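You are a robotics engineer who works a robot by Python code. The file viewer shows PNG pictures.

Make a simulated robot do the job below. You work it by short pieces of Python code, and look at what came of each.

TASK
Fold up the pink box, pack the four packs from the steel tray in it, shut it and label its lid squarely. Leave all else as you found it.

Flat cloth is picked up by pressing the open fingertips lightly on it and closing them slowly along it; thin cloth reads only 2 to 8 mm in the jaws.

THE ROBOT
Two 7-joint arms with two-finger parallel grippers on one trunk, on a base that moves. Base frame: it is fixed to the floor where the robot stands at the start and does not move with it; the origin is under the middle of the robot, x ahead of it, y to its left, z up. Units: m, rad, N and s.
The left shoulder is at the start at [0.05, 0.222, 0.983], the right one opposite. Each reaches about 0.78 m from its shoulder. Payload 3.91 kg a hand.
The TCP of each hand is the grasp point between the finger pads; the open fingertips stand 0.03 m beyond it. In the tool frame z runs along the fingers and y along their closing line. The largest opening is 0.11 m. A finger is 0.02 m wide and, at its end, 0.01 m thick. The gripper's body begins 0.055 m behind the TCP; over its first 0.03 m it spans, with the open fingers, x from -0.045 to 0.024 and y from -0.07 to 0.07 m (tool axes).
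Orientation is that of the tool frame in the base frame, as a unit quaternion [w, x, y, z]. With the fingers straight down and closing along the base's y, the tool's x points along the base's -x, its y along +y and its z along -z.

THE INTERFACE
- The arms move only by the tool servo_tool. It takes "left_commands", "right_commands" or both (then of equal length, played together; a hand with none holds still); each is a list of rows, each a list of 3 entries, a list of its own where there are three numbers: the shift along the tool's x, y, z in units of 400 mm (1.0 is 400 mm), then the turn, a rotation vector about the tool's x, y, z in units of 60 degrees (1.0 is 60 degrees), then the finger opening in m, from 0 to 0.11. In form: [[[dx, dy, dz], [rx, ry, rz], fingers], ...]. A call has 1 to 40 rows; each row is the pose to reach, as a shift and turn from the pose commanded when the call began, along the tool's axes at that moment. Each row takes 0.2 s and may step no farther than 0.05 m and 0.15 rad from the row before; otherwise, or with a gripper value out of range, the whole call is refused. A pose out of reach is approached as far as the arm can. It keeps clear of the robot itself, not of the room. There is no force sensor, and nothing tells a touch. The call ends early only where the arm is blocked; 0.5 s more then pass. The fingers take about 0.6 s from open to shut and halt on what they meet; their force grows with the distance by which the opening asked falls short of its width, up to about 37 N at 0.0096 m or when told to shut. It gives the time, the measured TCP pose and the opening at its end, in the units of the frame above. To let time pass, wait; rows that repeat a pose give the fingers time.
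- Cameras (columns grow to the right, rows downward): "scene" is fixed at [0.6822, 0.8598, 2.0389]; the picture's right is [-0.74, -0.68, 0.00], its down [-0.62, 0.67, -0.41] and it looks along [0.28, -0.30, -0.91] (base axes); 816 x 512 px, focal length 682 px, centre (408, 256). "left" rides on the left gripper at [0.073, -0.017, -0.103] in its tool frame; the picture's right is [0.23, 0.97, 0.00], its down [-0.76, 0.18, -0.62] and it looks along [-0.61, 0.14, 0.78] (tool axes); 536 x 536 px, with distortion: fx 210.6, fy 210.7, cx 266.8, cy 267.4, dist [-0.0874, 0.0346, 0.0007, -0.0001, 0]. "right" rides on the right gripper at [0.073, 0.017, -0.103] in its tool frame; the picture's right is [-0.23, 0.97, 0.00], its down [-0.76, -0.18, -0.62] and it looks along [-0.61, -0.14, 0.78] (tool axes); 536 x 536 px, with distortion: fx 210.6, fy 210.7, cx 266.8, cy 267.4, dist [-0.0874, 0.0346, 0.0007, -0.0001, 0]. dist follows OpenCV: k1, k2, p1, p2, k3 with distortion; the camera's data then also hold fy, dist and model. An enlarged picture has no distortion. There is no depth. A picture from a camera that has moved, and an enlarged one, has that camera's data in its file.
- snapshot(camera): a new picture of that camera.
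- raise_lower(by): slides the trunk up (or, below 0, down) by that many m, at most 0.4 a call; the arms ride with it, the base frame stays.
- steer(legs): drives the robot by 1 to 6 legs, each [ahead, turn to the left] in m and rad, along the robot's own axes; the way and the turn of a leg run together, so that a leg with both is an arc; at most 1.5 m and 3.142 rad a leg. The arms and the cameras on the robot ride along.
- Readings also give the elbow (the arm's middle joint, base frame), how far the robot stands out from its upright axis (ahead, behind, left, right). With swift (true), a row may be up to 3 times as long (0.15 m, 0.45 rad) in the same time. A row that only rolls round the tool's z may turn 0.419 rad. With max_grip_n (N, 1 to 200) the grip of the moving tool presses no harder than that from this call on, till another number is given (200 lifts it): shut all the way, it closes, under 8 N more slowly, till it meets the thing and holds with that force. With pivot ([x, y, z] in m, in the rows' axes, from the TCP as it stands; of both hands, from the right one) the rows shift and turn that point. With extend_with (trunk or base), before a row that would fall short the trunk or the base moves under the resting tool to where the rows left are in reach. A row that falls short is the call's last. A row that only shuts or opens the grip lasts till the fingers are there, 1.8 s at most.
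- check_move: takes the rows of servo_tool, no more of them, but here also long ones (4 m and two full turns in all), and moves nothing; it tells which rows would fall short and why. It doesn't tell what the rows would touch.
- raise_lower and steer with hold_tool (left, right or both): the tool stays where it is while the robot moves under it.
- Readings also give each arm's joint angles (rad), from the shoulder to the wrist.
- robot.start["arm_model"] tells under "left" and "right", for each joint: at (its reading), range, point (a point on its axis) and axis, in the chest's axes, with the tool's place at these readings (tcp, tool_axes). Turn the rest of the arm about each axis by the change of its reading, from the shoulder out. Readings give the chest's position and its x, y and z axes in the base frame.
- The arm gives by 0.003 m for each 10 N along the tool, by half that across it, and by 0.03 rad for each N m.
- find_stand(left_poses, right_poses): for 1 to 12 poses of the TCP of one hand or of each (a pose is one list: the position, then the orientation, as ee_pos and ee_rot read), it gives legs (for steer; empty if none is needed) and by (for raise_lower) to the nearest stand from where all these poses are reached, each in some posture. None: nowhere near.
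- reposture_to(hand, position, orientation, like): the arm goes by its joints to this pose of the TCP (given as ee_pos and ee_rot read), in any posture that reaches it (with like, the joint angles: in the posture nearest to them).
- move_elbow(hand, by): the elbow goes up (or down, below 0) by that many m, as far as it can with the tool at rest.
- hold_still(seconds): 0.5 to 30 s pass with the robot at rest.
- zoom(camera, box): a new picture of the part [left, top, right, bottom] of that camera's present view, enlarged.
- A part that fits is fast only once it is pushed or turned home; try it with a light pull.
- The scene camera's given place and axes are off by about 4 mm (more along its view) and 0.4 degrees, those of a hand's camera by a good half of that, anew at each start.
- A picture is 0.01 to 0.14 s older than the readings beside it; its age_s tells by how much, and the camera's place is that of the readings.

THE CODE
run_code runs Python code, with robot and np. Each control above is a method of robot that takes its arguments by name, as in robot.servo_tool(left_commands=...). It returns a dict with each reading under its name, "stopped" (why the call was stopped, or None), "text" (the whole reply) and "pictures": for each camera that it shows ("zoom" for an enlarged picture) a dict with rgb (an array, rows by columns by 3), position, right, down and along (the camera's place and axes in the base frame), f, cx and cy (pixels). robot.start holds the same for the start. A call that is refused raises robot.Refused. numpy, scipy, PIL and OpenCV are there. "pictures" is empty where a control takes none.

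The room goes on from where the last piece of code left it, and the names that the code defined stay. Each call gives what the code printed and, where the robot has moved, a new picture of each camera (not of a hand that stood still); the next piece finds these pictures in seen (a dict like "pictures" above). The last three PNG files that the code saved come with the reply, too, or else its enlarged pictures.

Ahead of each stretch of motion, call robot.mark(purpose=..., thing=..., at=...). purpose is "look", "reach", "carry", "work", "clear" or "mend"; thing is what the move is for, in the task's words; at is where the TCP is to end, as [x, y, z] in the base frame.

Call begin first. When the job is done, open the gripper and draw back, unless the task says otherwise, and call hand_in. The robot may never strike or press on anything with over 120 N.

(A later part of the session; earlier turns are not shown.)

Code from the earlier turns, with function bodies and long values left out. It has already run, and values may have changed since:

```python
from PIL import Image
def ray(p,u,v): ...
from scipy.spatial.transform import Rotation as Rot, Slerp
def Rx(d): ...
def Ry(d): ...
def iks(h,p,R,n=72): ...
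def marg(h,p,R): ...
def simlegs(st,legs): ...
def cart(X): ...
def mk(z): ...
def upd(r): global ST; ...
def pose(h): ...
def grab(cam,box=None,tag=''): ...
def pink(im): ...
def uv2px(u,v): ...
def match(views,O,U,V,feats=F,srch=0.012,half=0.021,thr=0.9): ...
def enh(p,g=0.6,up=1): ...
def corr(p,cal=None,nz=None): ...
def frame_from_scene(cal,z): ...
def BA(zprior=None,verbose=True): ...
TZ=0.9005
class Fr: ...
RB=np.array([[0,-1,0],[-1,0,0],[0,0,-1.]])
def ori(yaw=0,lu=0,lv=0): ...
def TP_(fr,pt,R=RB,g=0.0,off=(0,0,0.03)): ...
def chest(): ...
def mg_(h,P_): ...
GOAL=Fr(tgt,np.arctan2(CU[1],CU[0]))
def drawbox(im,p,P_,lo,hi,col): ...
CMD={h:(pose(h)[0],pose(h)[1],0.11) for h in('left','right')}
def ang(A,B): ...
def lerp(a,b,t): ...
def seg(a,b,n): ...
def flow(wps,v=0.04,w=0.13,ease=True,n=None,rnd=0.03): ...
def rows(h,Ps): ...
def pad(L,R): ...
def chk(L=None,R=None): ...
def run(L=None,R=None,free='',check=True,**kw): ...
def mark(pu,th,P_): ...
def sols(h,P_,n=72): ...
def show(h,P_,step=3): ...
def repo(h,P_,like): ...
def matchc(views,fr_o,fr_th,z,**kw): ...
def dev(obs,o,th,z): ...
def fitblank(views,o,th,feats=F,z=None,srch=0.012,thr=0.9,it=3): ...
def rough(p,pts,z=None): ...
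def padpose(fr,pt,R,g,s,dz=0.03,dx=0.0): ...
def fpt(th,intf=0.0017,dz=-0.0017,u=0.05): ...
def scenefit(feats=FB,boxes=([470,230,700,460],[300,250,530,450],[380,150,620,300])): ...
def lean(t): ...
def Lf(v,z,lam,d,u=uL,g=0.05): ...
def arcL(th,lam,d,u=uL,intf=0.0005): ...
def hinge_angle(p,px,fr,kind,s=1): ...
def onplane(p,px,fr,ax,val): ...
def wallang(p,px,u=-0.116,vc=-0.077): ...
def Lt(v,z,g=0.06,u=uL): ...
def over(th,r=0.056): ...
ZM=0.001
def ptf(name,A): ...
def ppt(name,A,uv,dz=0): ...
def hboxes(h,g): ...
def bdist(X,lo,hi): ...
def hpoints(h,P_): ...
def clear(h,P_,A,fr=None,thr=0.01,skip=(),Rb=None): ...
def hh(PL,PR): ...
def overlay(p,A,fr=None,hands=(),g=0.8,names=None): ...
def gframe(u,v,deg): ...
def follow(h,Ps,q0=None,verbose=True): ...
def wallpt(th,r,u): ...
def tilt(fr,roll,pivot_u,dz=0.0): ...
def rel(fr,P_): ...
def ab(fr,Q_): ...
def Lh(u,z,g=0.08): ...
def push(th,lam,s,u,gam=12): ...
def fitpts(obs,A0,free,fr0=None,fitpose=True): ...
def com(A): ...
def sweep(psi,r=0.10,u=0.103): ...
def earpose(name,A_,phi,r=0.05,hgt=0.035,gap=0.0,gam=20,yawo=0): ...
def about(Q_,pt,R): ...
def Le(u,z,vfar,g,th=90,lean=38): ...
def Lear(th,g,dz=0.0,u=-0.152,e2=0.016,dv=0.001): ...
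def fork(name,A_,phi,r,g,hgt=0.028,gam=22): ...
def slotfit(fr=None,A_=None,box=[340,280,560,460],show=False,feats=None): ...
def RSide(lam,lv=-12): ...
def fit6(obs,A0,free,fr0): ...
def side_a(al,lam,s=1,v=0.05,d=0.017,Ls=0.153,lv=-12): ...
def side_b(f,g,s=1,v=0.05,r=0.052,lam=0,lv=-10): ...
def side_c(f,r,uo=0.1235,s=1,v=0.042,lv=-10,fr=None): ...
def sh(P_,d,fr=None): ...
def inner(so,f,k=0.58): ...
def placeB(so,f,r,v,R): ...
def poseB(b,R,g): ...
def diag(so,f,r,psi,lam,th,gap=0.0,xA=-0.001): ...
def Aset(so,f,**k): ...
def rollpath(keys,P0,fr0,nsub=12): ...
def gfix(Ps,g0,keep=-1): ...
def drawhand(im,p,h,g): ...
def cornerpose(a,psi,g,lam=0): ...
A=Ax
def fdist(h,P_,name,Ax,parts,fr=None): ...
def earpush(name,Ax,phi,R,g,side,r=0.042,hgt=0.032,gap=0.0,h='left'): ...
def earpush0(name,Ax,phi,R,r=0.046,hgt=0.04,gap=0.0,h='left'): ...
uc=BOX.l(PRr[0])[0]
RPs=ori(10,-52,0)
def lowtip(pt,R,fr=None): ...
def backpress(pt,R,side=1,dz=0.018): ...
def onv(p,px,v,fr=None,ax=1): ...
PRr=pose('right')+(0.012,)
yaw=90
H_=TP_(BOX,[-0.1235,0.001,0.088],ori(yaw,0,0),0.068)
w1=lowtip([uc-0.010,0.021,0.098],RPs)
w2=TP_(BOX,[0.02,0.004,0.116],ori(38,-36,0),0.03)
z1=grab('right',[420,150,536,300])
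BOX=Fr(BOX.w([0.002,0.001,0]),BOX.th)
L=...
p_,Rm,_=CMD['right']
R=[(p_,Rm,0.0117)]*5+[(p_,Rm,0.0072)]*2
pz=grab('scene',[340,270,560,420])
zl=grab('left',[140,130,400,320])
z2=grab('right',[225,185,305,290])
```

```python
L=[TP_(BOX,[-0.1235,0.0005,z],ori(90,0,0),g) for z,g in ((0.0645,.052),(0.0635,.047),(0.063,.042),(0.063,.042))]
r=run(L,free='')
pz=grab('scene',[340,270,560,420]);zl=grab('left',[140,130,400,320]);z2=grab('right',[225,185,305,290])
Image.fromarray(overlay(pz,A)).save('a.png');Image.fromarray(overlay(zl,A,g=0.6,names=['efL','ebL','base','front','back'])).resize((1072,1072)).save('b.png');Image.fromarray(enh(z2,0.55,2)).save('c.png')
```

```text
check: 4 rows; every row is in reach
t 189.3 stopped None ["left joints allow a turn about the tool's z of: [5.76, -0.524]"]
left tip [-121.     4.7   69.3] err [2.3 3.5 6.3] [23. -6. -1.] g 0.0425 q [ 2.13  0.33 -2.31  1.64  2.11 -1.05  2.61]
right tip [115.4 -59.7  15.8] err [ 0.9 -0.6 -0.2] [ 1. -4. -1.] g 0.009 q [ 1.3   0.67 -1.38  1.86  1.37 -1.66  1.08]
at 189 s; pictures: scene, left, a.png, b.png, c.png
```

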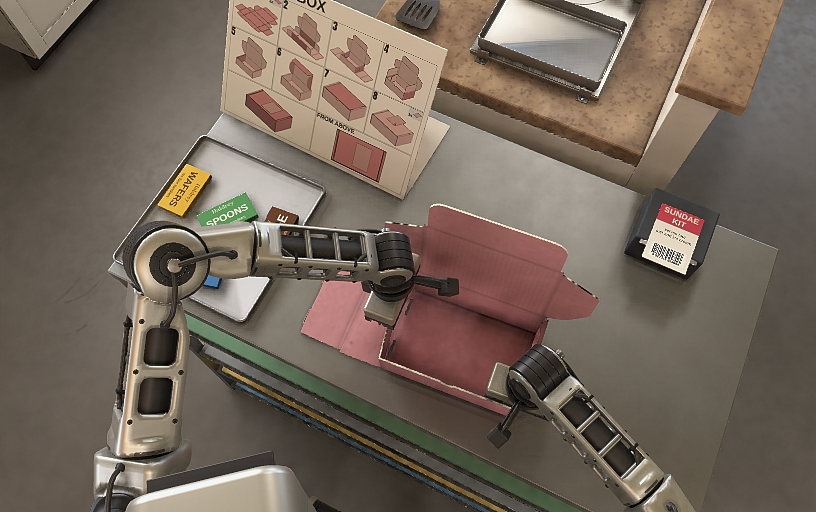

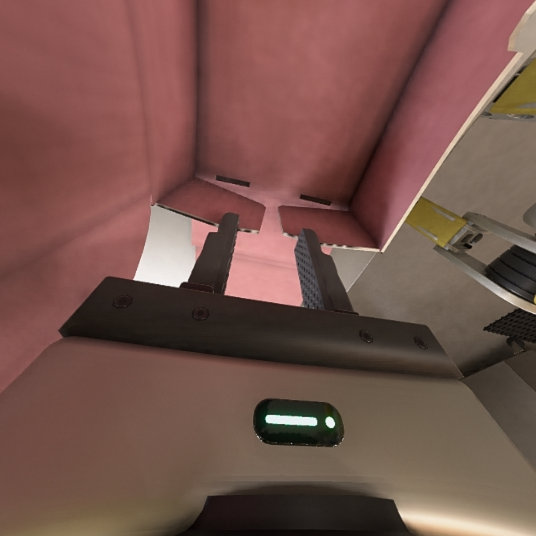

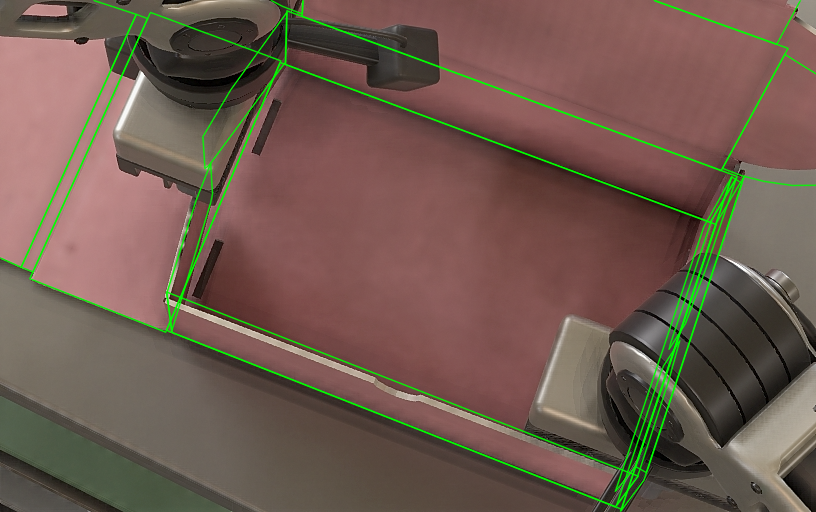

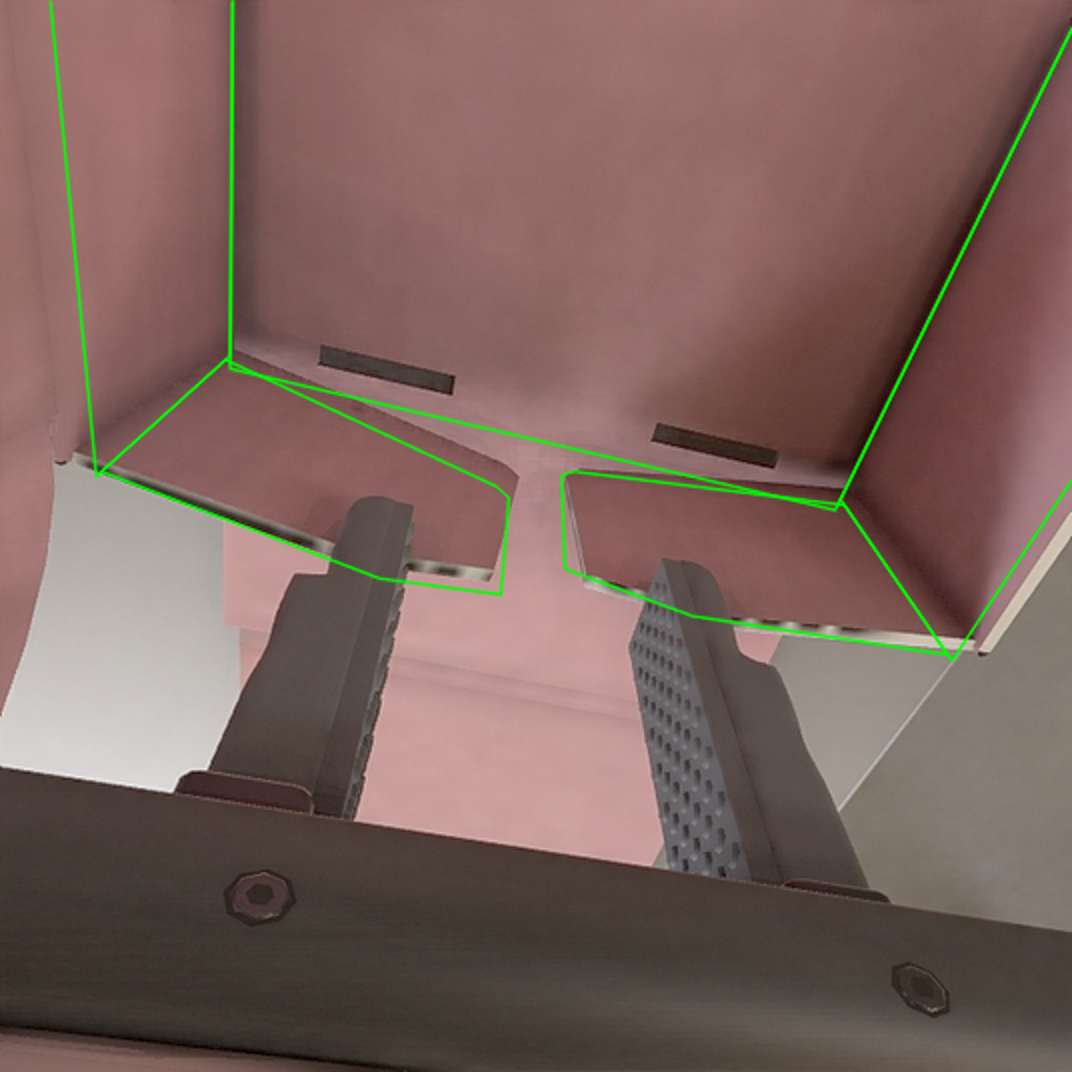

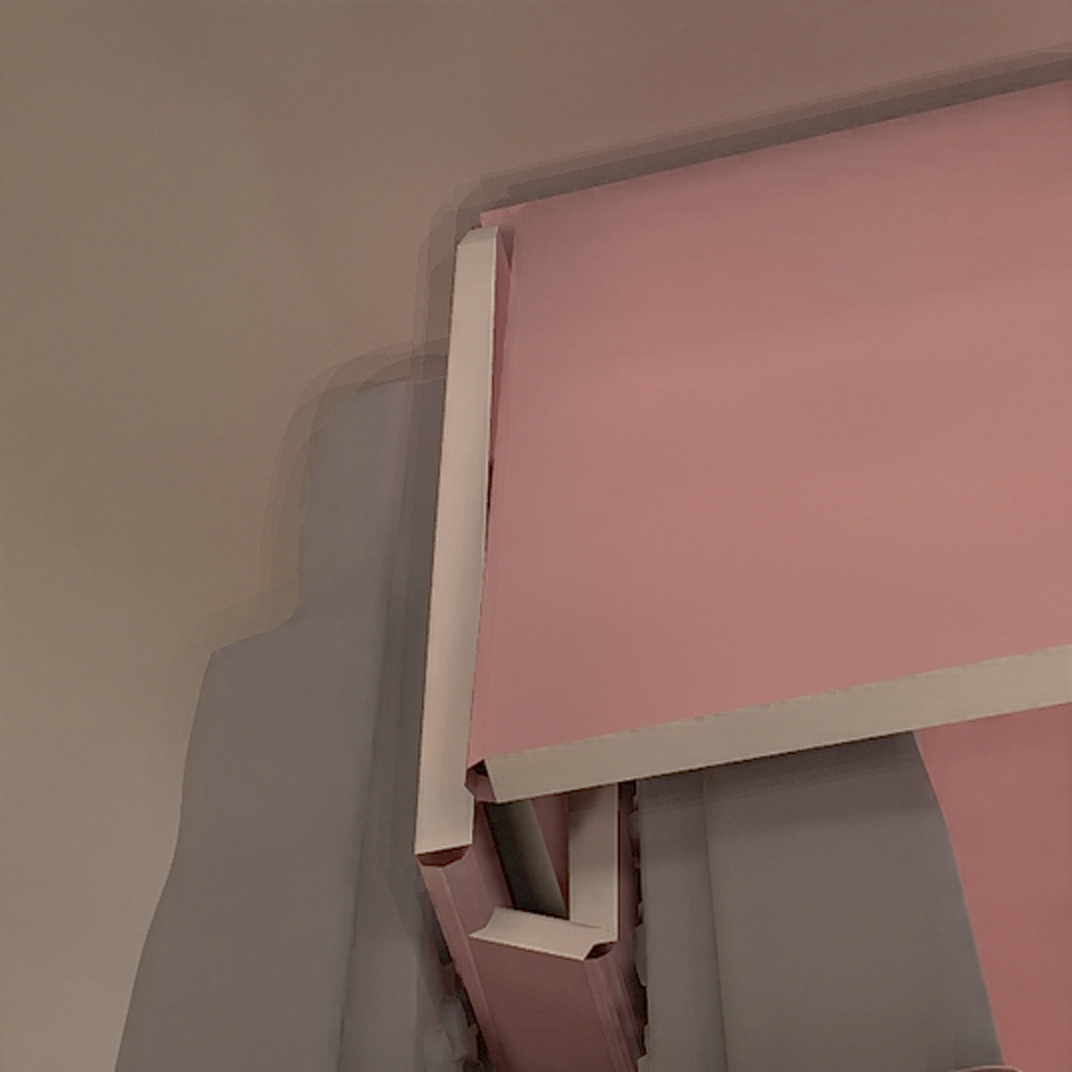

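```python
zz=grab('left',[190,130,370,310]);Bo=Fr(BOX.w([-0.002,-0.001,0]),BOX.th)
def raytool(p,px):
    o,d=ray(corr(p),*px);return (o-p['tcp'])@p['R'],d@p['R']
Rl=Rot.from_rotvec(np.array([-7,-1,0])/1000).as_matrix()@RPs;pl_=np.array([120.8,18.2,95.5])/1000-Rl[:,2]*0.03
Rr=RB;pr_=np.array([115.8,-57,16.8])/1000-Rr[:,2]*0.03
for px in [(355,468),(625,487),(175,262),(445,225),(875,500)]:
    o,d=raytool(zz,((px[0]-18)/2,(px[1]-10)/2));o=(pl_+Rl@o-pr_)@Rr;d=(Rl@d)@Rr
    print(px,[((o+d*(x-o[0])/d[0])*1000).round(1).tolist() for x in(-0.045,-0.04,-0.024)])
for tau in(22,26,30):
    P_=TP_(BOX,[0.1155,-0.060,0.014],ori(0,0,tau),0.009);print(tau,clear('right',P_,dict(A,back=86.5,front=87),thr=0.02,skip=('ebR','efR','soR','siR')),round(mg_('right',P_),2),hh(pose('left')+(0.042,),P_))
```

```text
(355, 468) [[-45.0, 10.8, -90.0], [-40.0, 20.1, -98.3], [-24.0, 50.1, -124.8]]
(625, 487) [[-45.0, 10.1, -54.6], [-40.0, 19.5, -67.5], [-24.0, 49.7, -108.7]]
(175, 262) [[-45.0, -27.4, -87.3], [-40.0, -13.0, -95.9], [-24.0, 32.8, -123.5]]
(445, 225) [[-45.0, -65.1, -23.1], [-40.0, -45.9, -40.1], [-24.0, 15.7, -94.4]]
(875, 500) [[-45.0, 7.7, 0.2], [-40.0, 17.5, -19.8], [-24.0, 48.7, -83.9]]
22 ['base/tip+:8', 'base/tip-:8', 'front/tip+:7', 'front/fin+:18', 'front/tip-:8', 'front/fin-:19', 'tuck/wrist:18', 'spR/fin+:1', 'spR/fin-:-0', 'spR/body:4', 'spR/body2:17', 'spR/motor:1', 'table:10'] 0.5 90
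26 ['base/tip+:7', 'base/tip-:7', 'front/tip+:7', 'front/tip-:8', 'lid/wrist:5', 'tuck/wrist:2', 'spR/fin+:1', 'spR/fin-:-1', 'spR/body:1', 'spR/body2:13', 'spR/motor:-3', 'dfR/wrist:7', 'table:10'] 0.48 90
30 ['base/tip+:7', 'base/tip-:7', 'front/tip+:8', 'front/tip-:9', 'lid/wrist:-10', 'tuck/wrist:-5', 'spR/fin+:1', 'spR/fin-:-0', 'spR/body:-3', 'spR/body2:8', 'spR/motor:-7', 'dfR/wrist:-10', 'table:9'] 0.43 90
at 189 s; pictures: 445_zoom.png
```

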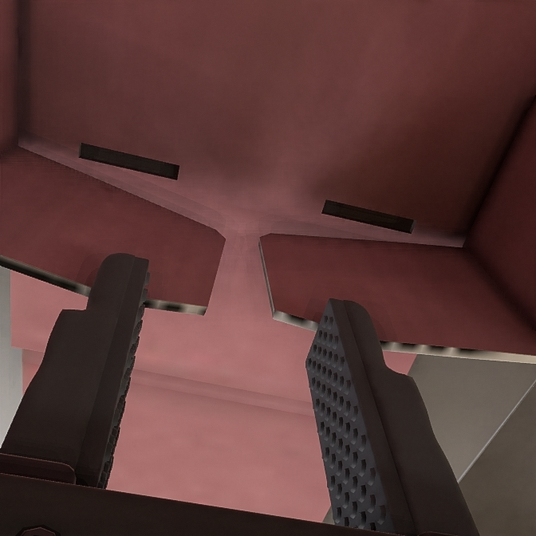

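```python
p_,Rm,_=CMD['right'];t0=BOX.l(p_+Rm[:,2]*0.03);print(t0)
R=[TP_(BOX,[t0[0]+du,t0[1]-dv,z],ori(0,0,tau),g) for tau,z,g,du,dv in ((1,0.016,.0122,0,0),(8,.016,.0122,0,0),(15,.016,.0122,0,0.001),(21,.016,.0122,0,0.001),(24,.016,.0082,0.0008,0.001),(26,.014,.0082,0.0008,0.001),(26,.010,.0082,0.0008,0.001),(26,.010,.0082,0.0008,0.001))]
mark('work','top of the right side wall',R[-1]);r=run(R=R,free='')
pz=grab('scene',[430,260,600,420]);z2=grab('right',[215,170,315,300])
Image.fromarray(overlay(pz,A)).save('a.png');Image.fromarray(enh(z2,0.55,2)).save('c.png')
```

```text
[ 0.11433072 -0.05910713  0.016     ]
check: 8 rows; every row is in reach
t 191.1 stopped None ["right joints allow a turn about the tool's z of: [2.094, -3.84]"]
left tip [-121.4    3.    68.8] err [1.9 1.9 5.8] [17. -5. -5.] g 0.0412 q [ 2.12  0.33 -2.31  1.64  2.12 -1.06  2.6 ]
right tip [115.4 -61.5  15.3] err [ 0.3 -1.7  5.4] [10.  1.  5.] g 0.0094 q [ 1.37  0.48 -1.48  1.38  1.73 -1.84  0.86]
at 191 s; pictures: scene, right, a.png, c.png
```

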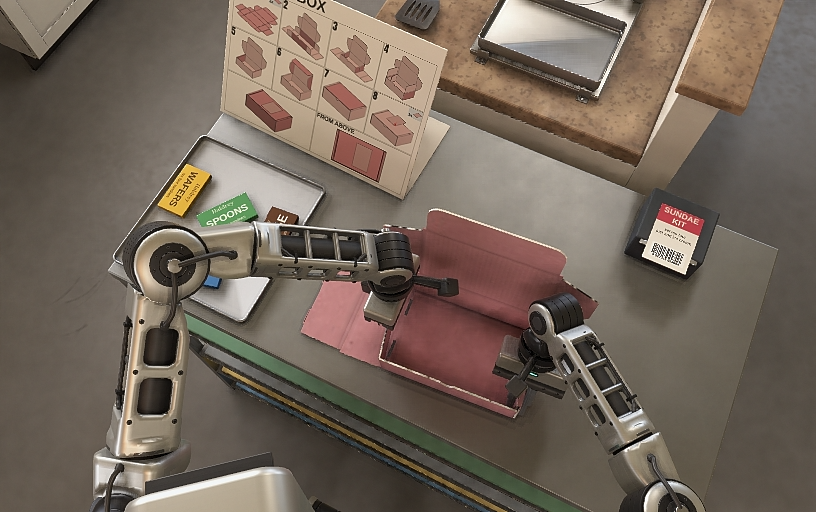

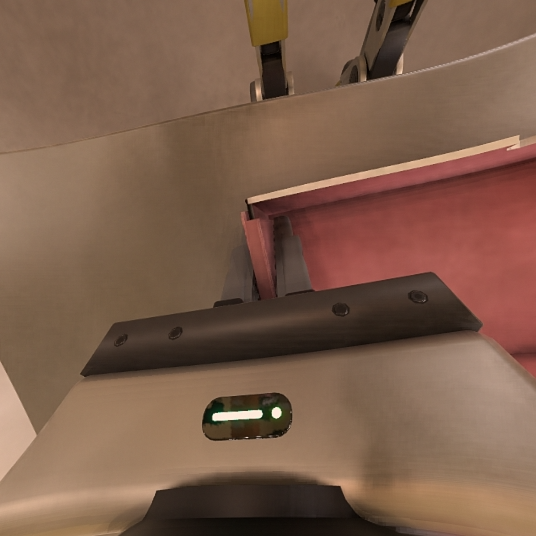

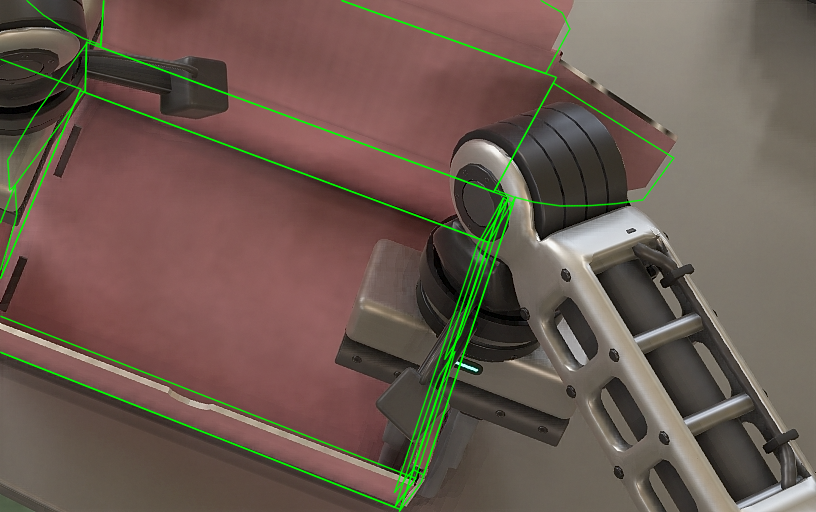

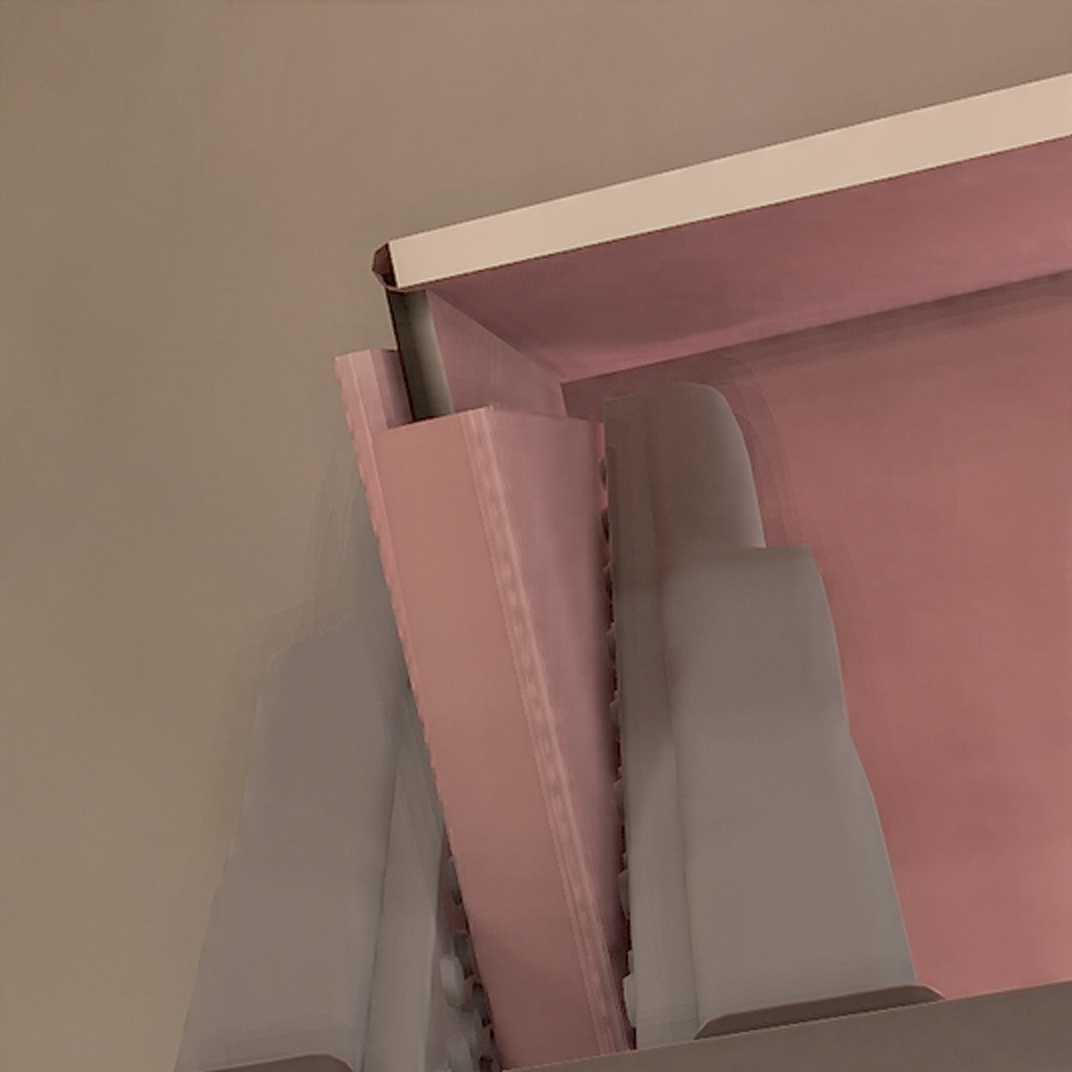

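```python
R=[TP_(BOX,[t0[0]+0.0008,t0[1]-0.001,z],ori(0,0,26),0.0082) for z in (0.0065,0.003,0.003)]
r=run(R=R,free='')
pz=grab('scene',[490,300,560,425]);z2=grab('right',[215,170,315,300])
Image.fromarray(enh(pz,0.55,2)).save('a.png');Image.fromarray(enh(z2,0.55,2)).save('c.png')
```

```text
check: 3 rows; every row is in reach
t 191.9 stopped None ["right joints allow a turn about the tool's z of: [2.094, -3.84]"]
left tip [-121.6    2.4   68.7] err [1.8 1.4 5.7] [14. -3. -3.] g 0.0412 q [ 2.12  0.33 -2.31  1.63  2.12 -1.06  2.6 ]
right tip [115.5 -60.   12.4] err [ 0.3 -0.5  9.7] [25.  3.  9.] g 0.0103 q [ 1.36  0.48 -1.48  1.39  1.71 -1.82  0.85]
at 192 s; pictures: scene, right, a.png, c.png
```

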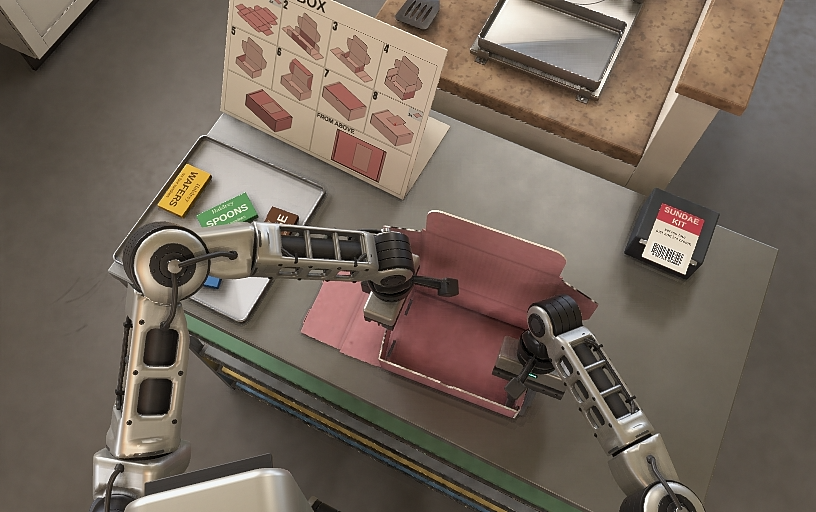

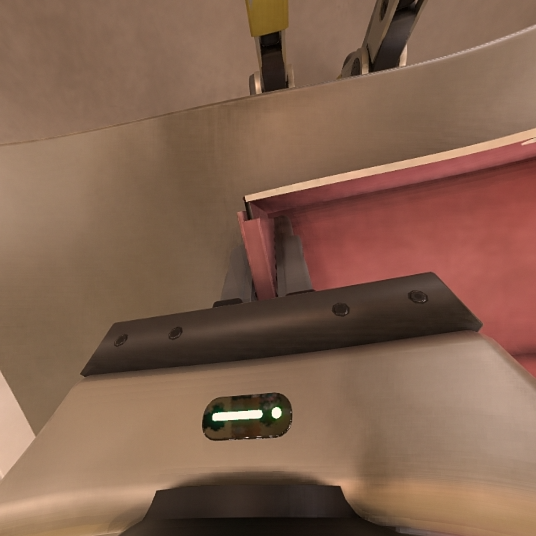

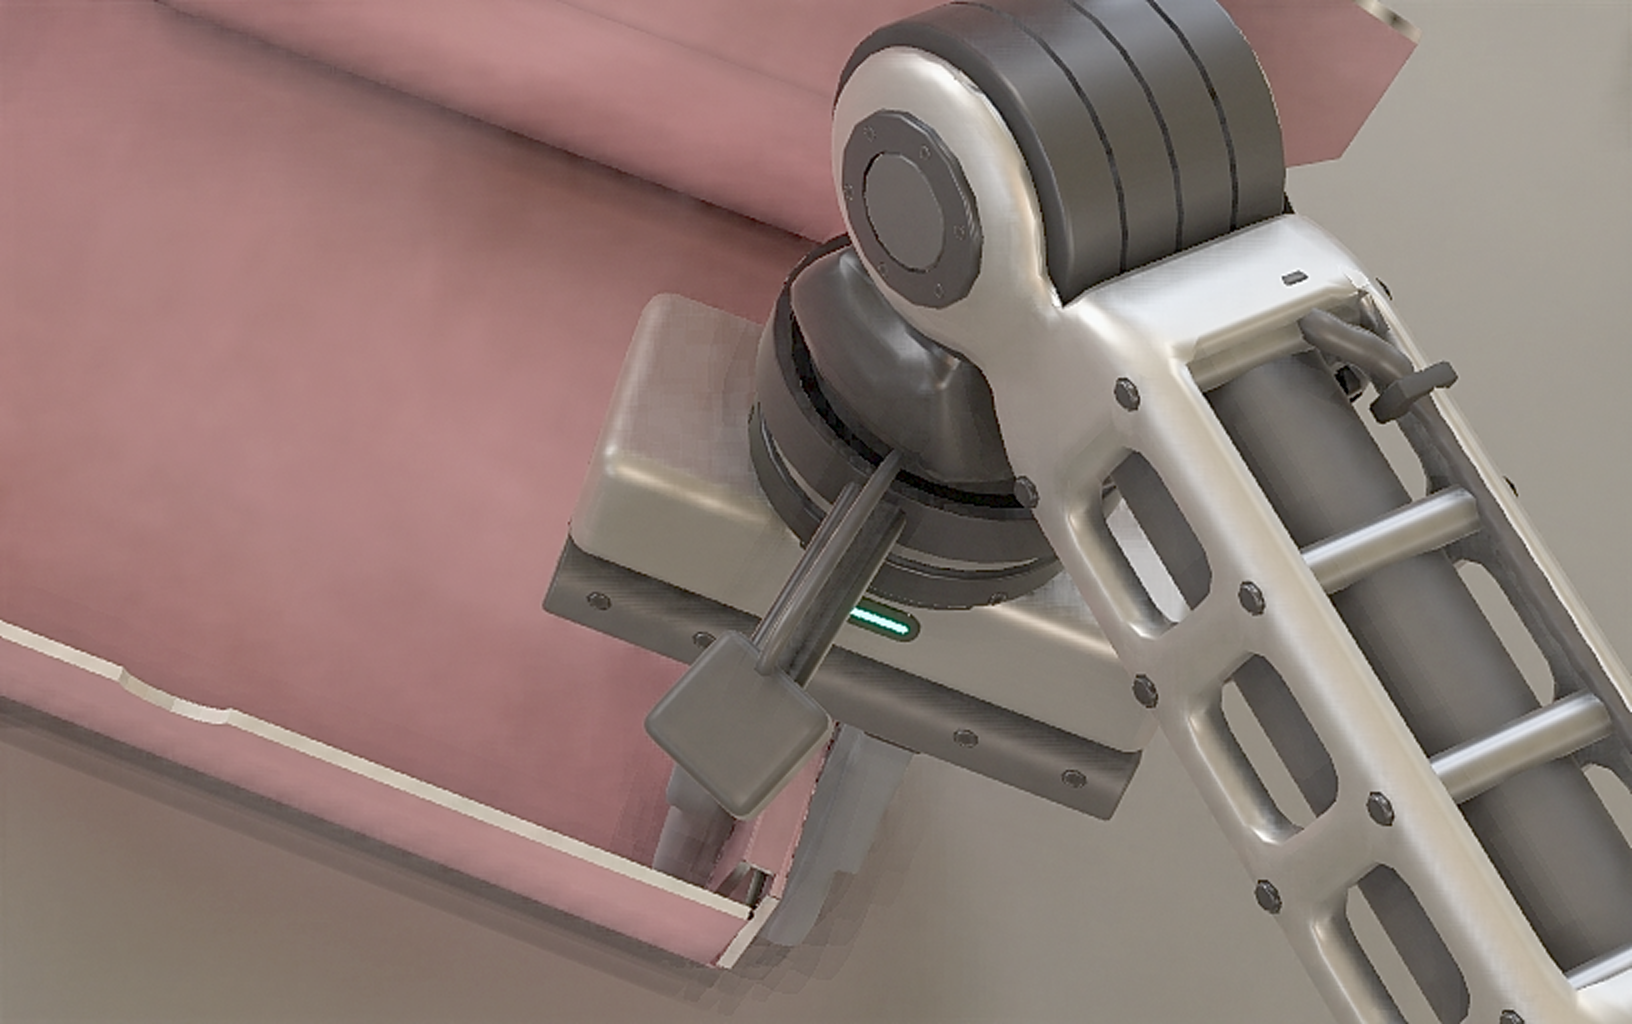

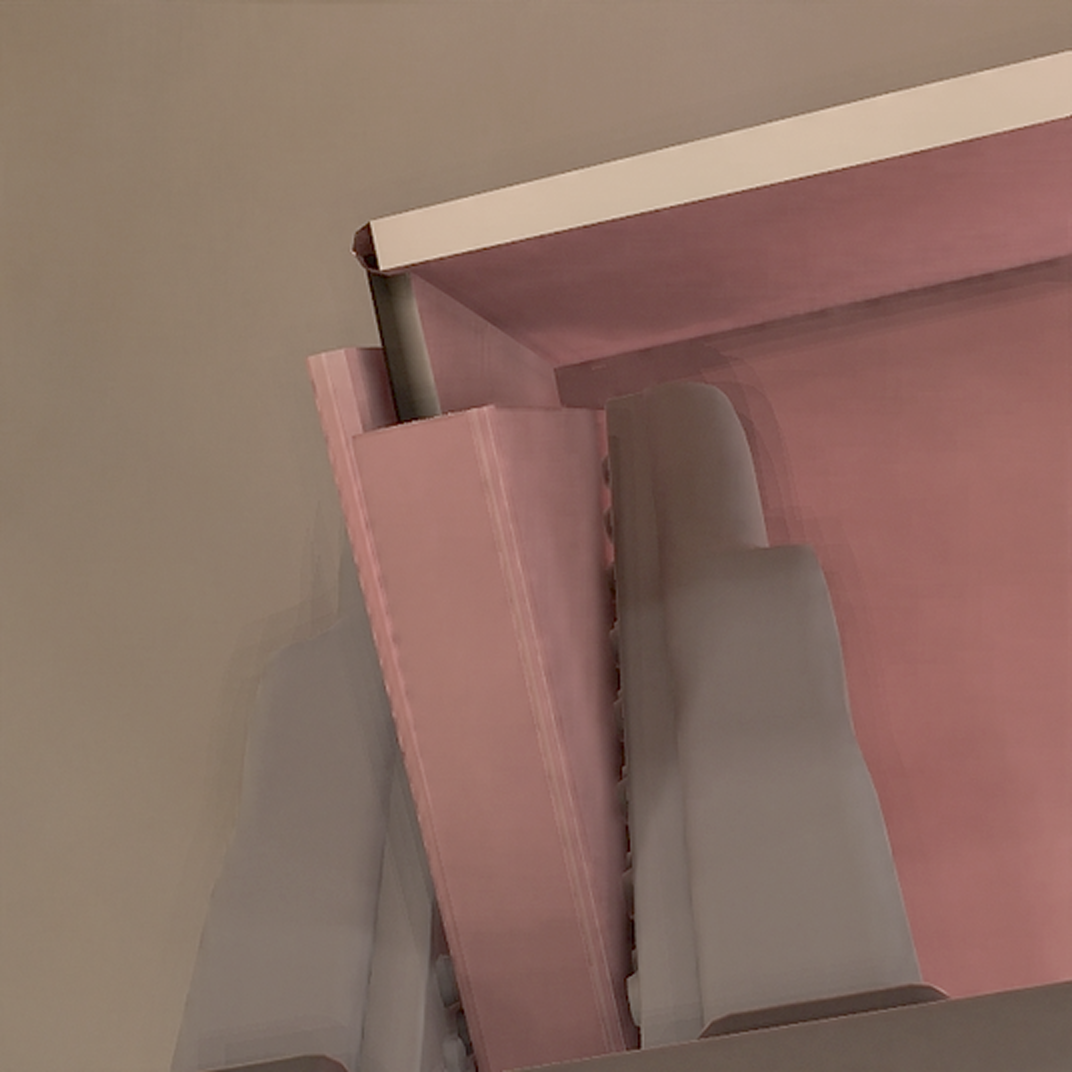

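```python
R=[TP_(BOX,[t0[0]+du,t0[1]-0.001,z],ori(0,0,tau),g) for z,g,du,tau in ((0.0005,.0082,.0008,26),(0.0005,.0082,.0008,26),(0.011,.0082,.0008,25.5),(0.016,.013,0,22),(0.018,.021,-0.0025,17),(0.018,.021,-0.0025,17))]
r=run(R=R,free='')
pz=grab('scene',[470,300,570,425]);z2=grab('right',[215,170,315,300])
Image.fromarray(enh(pz,0.55,1)).save('a.png');Image.fromarray(enh(z2,0.55,2)).save('c.png')
```

```text
check: 6 rows; every row is in reach
t 193.9 stopped None ["right joints allow a turn about the tool's z of: [2.094, -3.84]"]
left tip [-121.7    2.4   68.7] err [1.7 1.6 5.7] [ 9. -4. -1.] g 0.0412 q [ 2.12  0.33 -2.31  1.63  2.12 -1.07  2.6 ]
right tip [111.2 -59.7  18.1] err [-0.5  0.5  0.1] [-1.  4.  1.] g 0.0206 q [ 1.37  0.55 -1.46  1.55  1.65 -1.75  0.94]
at 194 s; pictures: scene, right, a.png, c.png
```

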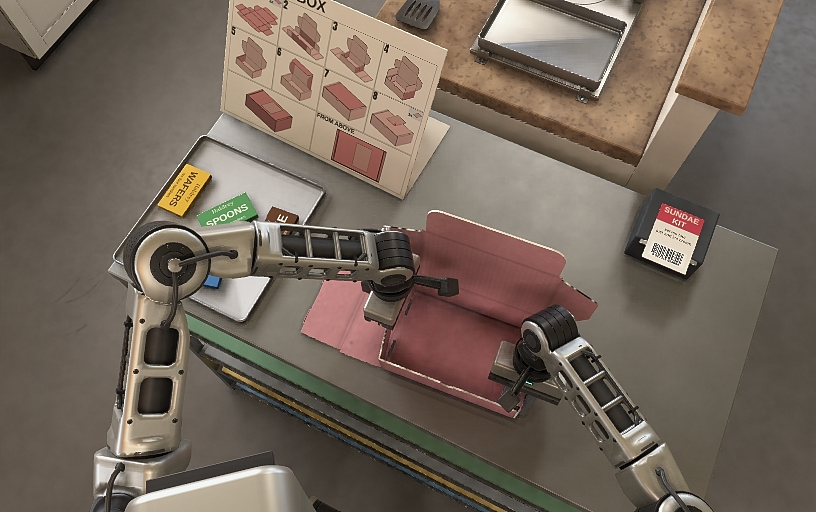

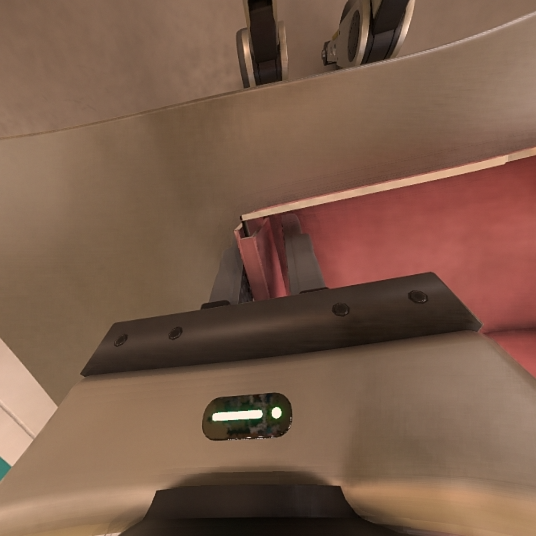

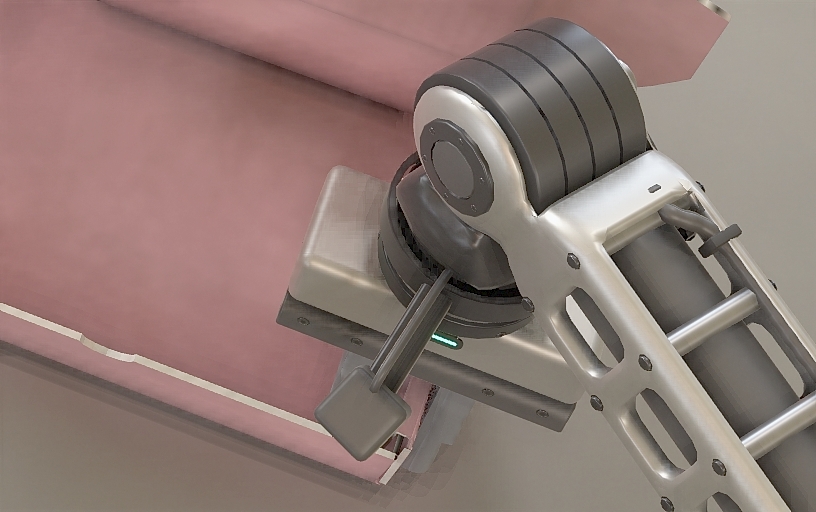

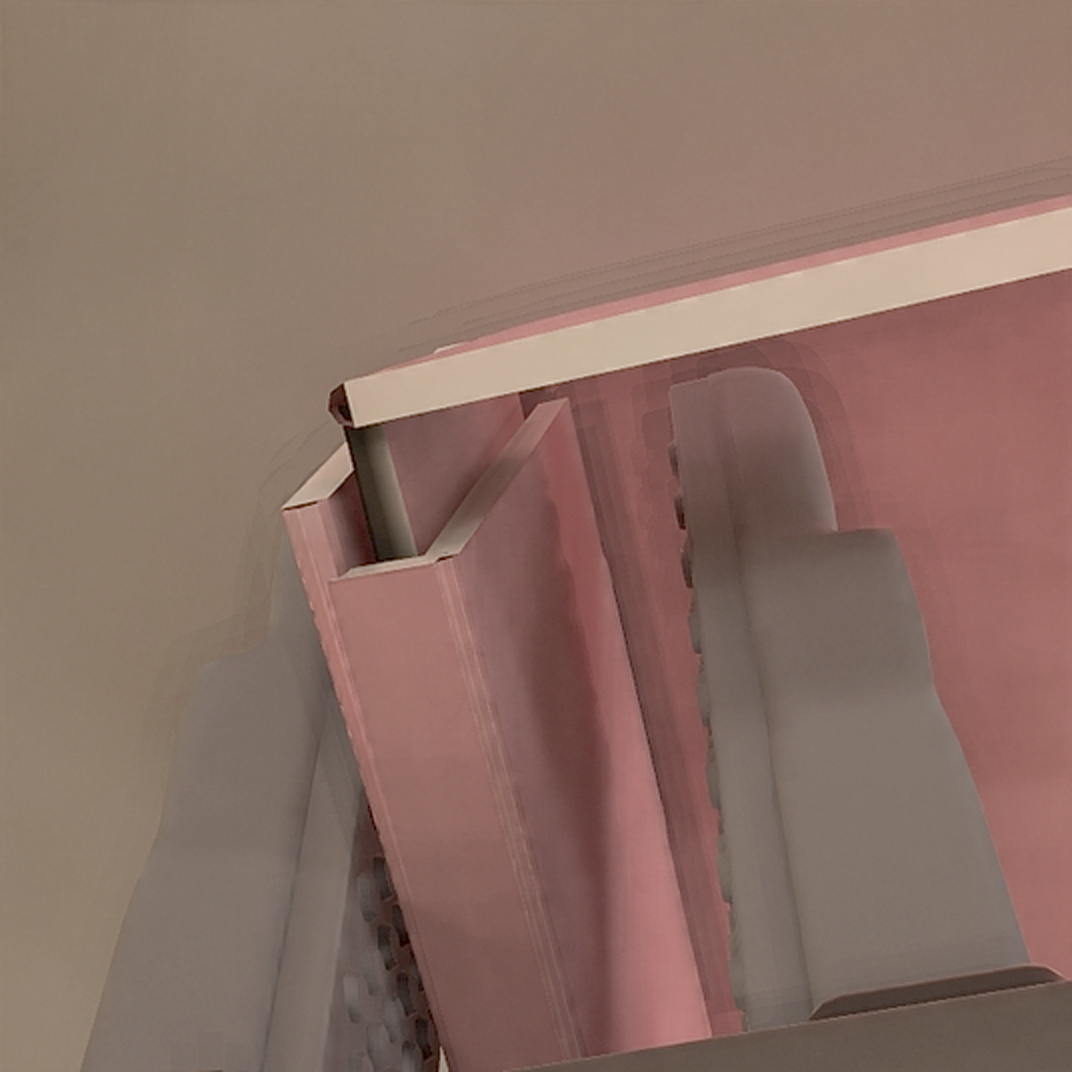

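```python
A.update(soR=90,spR=90,siR=90,front=86,back=86,efL=82,ebL=78,efR=90,ebR=90)
B0=BOX;print((GOAL.l(BOX.o)*1000).round(1),np.degrees(BOX.th-GOAL.th))
GR=rel(B0,TP_(B0,[0.1148,-0.060,0.018],ori(0,0,15),0.0))     # right grip in the box frame
B1=gframe(0.022,0.012,1.0);BT=tilt(B1,-7.5,0.119)
def side_l(fr,al,lam,v=-0.05,d=0.017,lv=0,gap=0.0,Ls=0.153):
    a,l=np.radians(al),np.radians(lam);e=np.array([np.cos(a),np.sin(a)]);n=np.array([np.sin(a),-np.cos(a)]);hinge=np.array([0.119,ZM])
    if lam<90-al: c=hinge+Ls*e+0.0015*n-d*np.array([np.sin(l),np.cos(l)])
    else: c=hinge+(Ls-d)*e+0.0015*n
    c=c+[gap,0]
    return TP_(fr,[-c[0],v,c[1]],Ry(-lam)@Rx(-lv)@RB,0.0,off=(0,-0.0105,0.03))
def lowpts(h,P_):
    X=GOAL.l(hpoints(h,P_));m=X[:,0]<-0.335;return round(X[:,2].min(),3),(round(X[m,2].min(),3) if m.any() else None)
for lam in(50,56,62):
    P_=side_l(BT,0,lam,gap=0.026,d=0.022);print(lam,lowpts('left',P_),lowpts('left',side_l(BT,0,lam,d=0.022)),clear('left',P_,A,BT,thr=0.03),round(mg_('left',P_),2))
print(round(mg_('right',ab(BT,GR)),2))
```

```text
[12.7 19.3  0. ] 4.399999999999981
50 (np.float64(0.024), np.float64(0.055)) (np.float64(0.02), np.float64(0.052)) ['siL/tip+:28', 'siL/tip-:17', 'siL/fin-:25', 'table:24'] 0.75
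56 (np.float64(0.024), np.float64(0.046)) (np.float64(0.02), np.float64(0.042)) ['siL/tip+:25', 'siL/tip-:15', 'siL/fin-:26', 'table:24'] 0.7
62 (np.float64(0.024), np.float64(0.036)) (np.float64(0.021), np.float64(0.033)) ['siL/tip+:23', 'siL/tip-:13', 'siL/fin-:27', 'table:24'] 0.67
0.62
at 194 s; pictures: none, as the robot has not moved
```

```python
def frlerp(a,b,t):
    f=Fr(a.o,a.th);f.o=a.o+(b.o-a.o)*t;f.R=a.R@Rot.from_rotvec(t*Rot.from_matrix(a.R.T@b.R).as_rotvec()).as_matrix();f.th=a.th+(b.th-a.th)*t;return f
PRE=side_l(BT,0,54,gap=0.024,d=0.022)
wl=[CMD['left'],TP_(B0,[-0.128,0.0,0.100],ori(88,-2,0),0.041),TP_(B0,[-0.21,-0.022,0.115],ori(52,-22,0),0.01),TP_(B1,[-0.292,-0.048,0.085],ori(10,-42,0),0.0),PRE]
L=flow(wl,v=0.04,w=0.14,rnd=0.02);n=len(L)
ts=np.clip((np.arange(1,n+1)-3)/(n-5),0,1);ts=ts*ts*(3-2*ts)
FR=[frlerp(B0,BT,t) for t in ts]
R=[ab(f,GR) for f in FR];R[0]=(R[0][0],R[0][1],0.012)
for P_,f in zip(L,FR): print(f.l(P_[0]+P_[1][:,2]*.03).round(3),clear('left',P_,A,f,thr=0.014),round(min(f.w([0.119,v,-0.0005])[2] for v in(-.077,.077))-TZ,4))
chk(L,R)
```

```text
[-0.126  0.     0.082] ['efL/tip+:9', 'ebL/tip-:9'] -0.0005
[-0.139 -0.003  0.102] [] -0.0005
[-0.154 -0.006  0.104] [] -0.0005
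[-0.17  -0.01   0.106] [] -0.0005
[-0.187 -0.015  0.106] [] -0.0005
[-0.205 -0.02   0.104] [] -0.0006
[-0.222 -0.024  0.098] [] -0.0006
[-0.236 -0.028  0.085] [] -0.0006
[-0.25  -0.031  0.073] [] -0.0006
[-0.263 -0.035  0.06 ] [] -0.0006
[-0.276 -0.039  0.048] [] -0.0005
[-0.288 -0.044  0.038] [] -0.0005
[-0.297 -0.048  0.028] [] -0.0005
[-0.29  -0.049 -0.004] ['siL/tip-:11'] -0.0005
[-0.284 -0.05  -0.022] [] -0.0005
check: 15 rows; every row is in reach
at 194 s; pictures: scene
```

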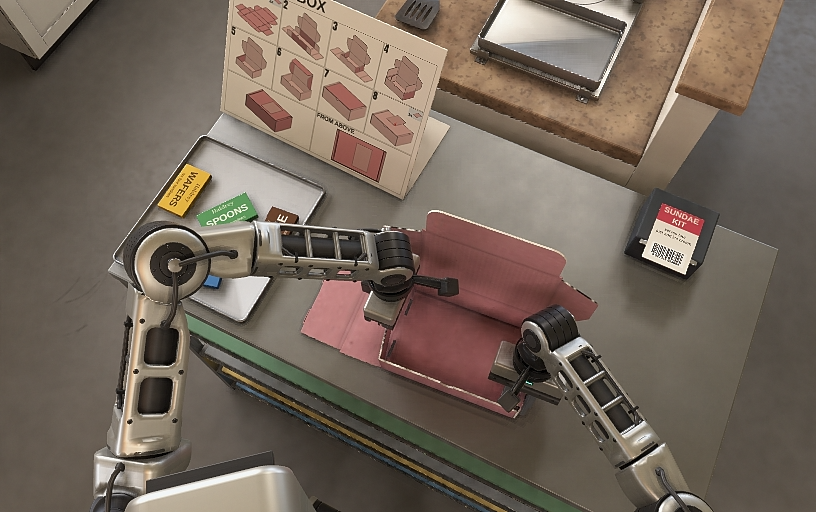

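```python
mark('reach','left side wall of the pink box',L[-1]);r=run(L,R,free='lr')
pz=grab('scene',[280,250,500,410]);pl=grab('left')
Image.fromarray(overlay(pz,A,BT)).save('a.png');Image.fromarray(overlay(pl,A,BT,g=0.6)).resize((1072,1072)).save('b.png')
```

```text
check: 15 rows; every row is in reach
t 198.0 stopped None ["left joints allow a turn about the tool's z of: [3.142, -3.142]", "right joints allow a turn about the tool's z of: [2.094, -3.84]"]
left tip [-278.1  -40.3   31.1] err [-0.5  0.8  0.2] [-1.  3.  3.] g 0.0 q [ 1.66  1.29 -2.    1.7   2.43 -1.04  0.03]
right tip [122.1 -75.5  16.8] err [-0.1 -0.5 -1.6] [-5. -4.  1.] g 0.009 q [ 1.32  0.7  -1.4   1.69  1.67 -1.65  0.96]
at 198 s; pictures: scene, right, left, a.png, b.png
```

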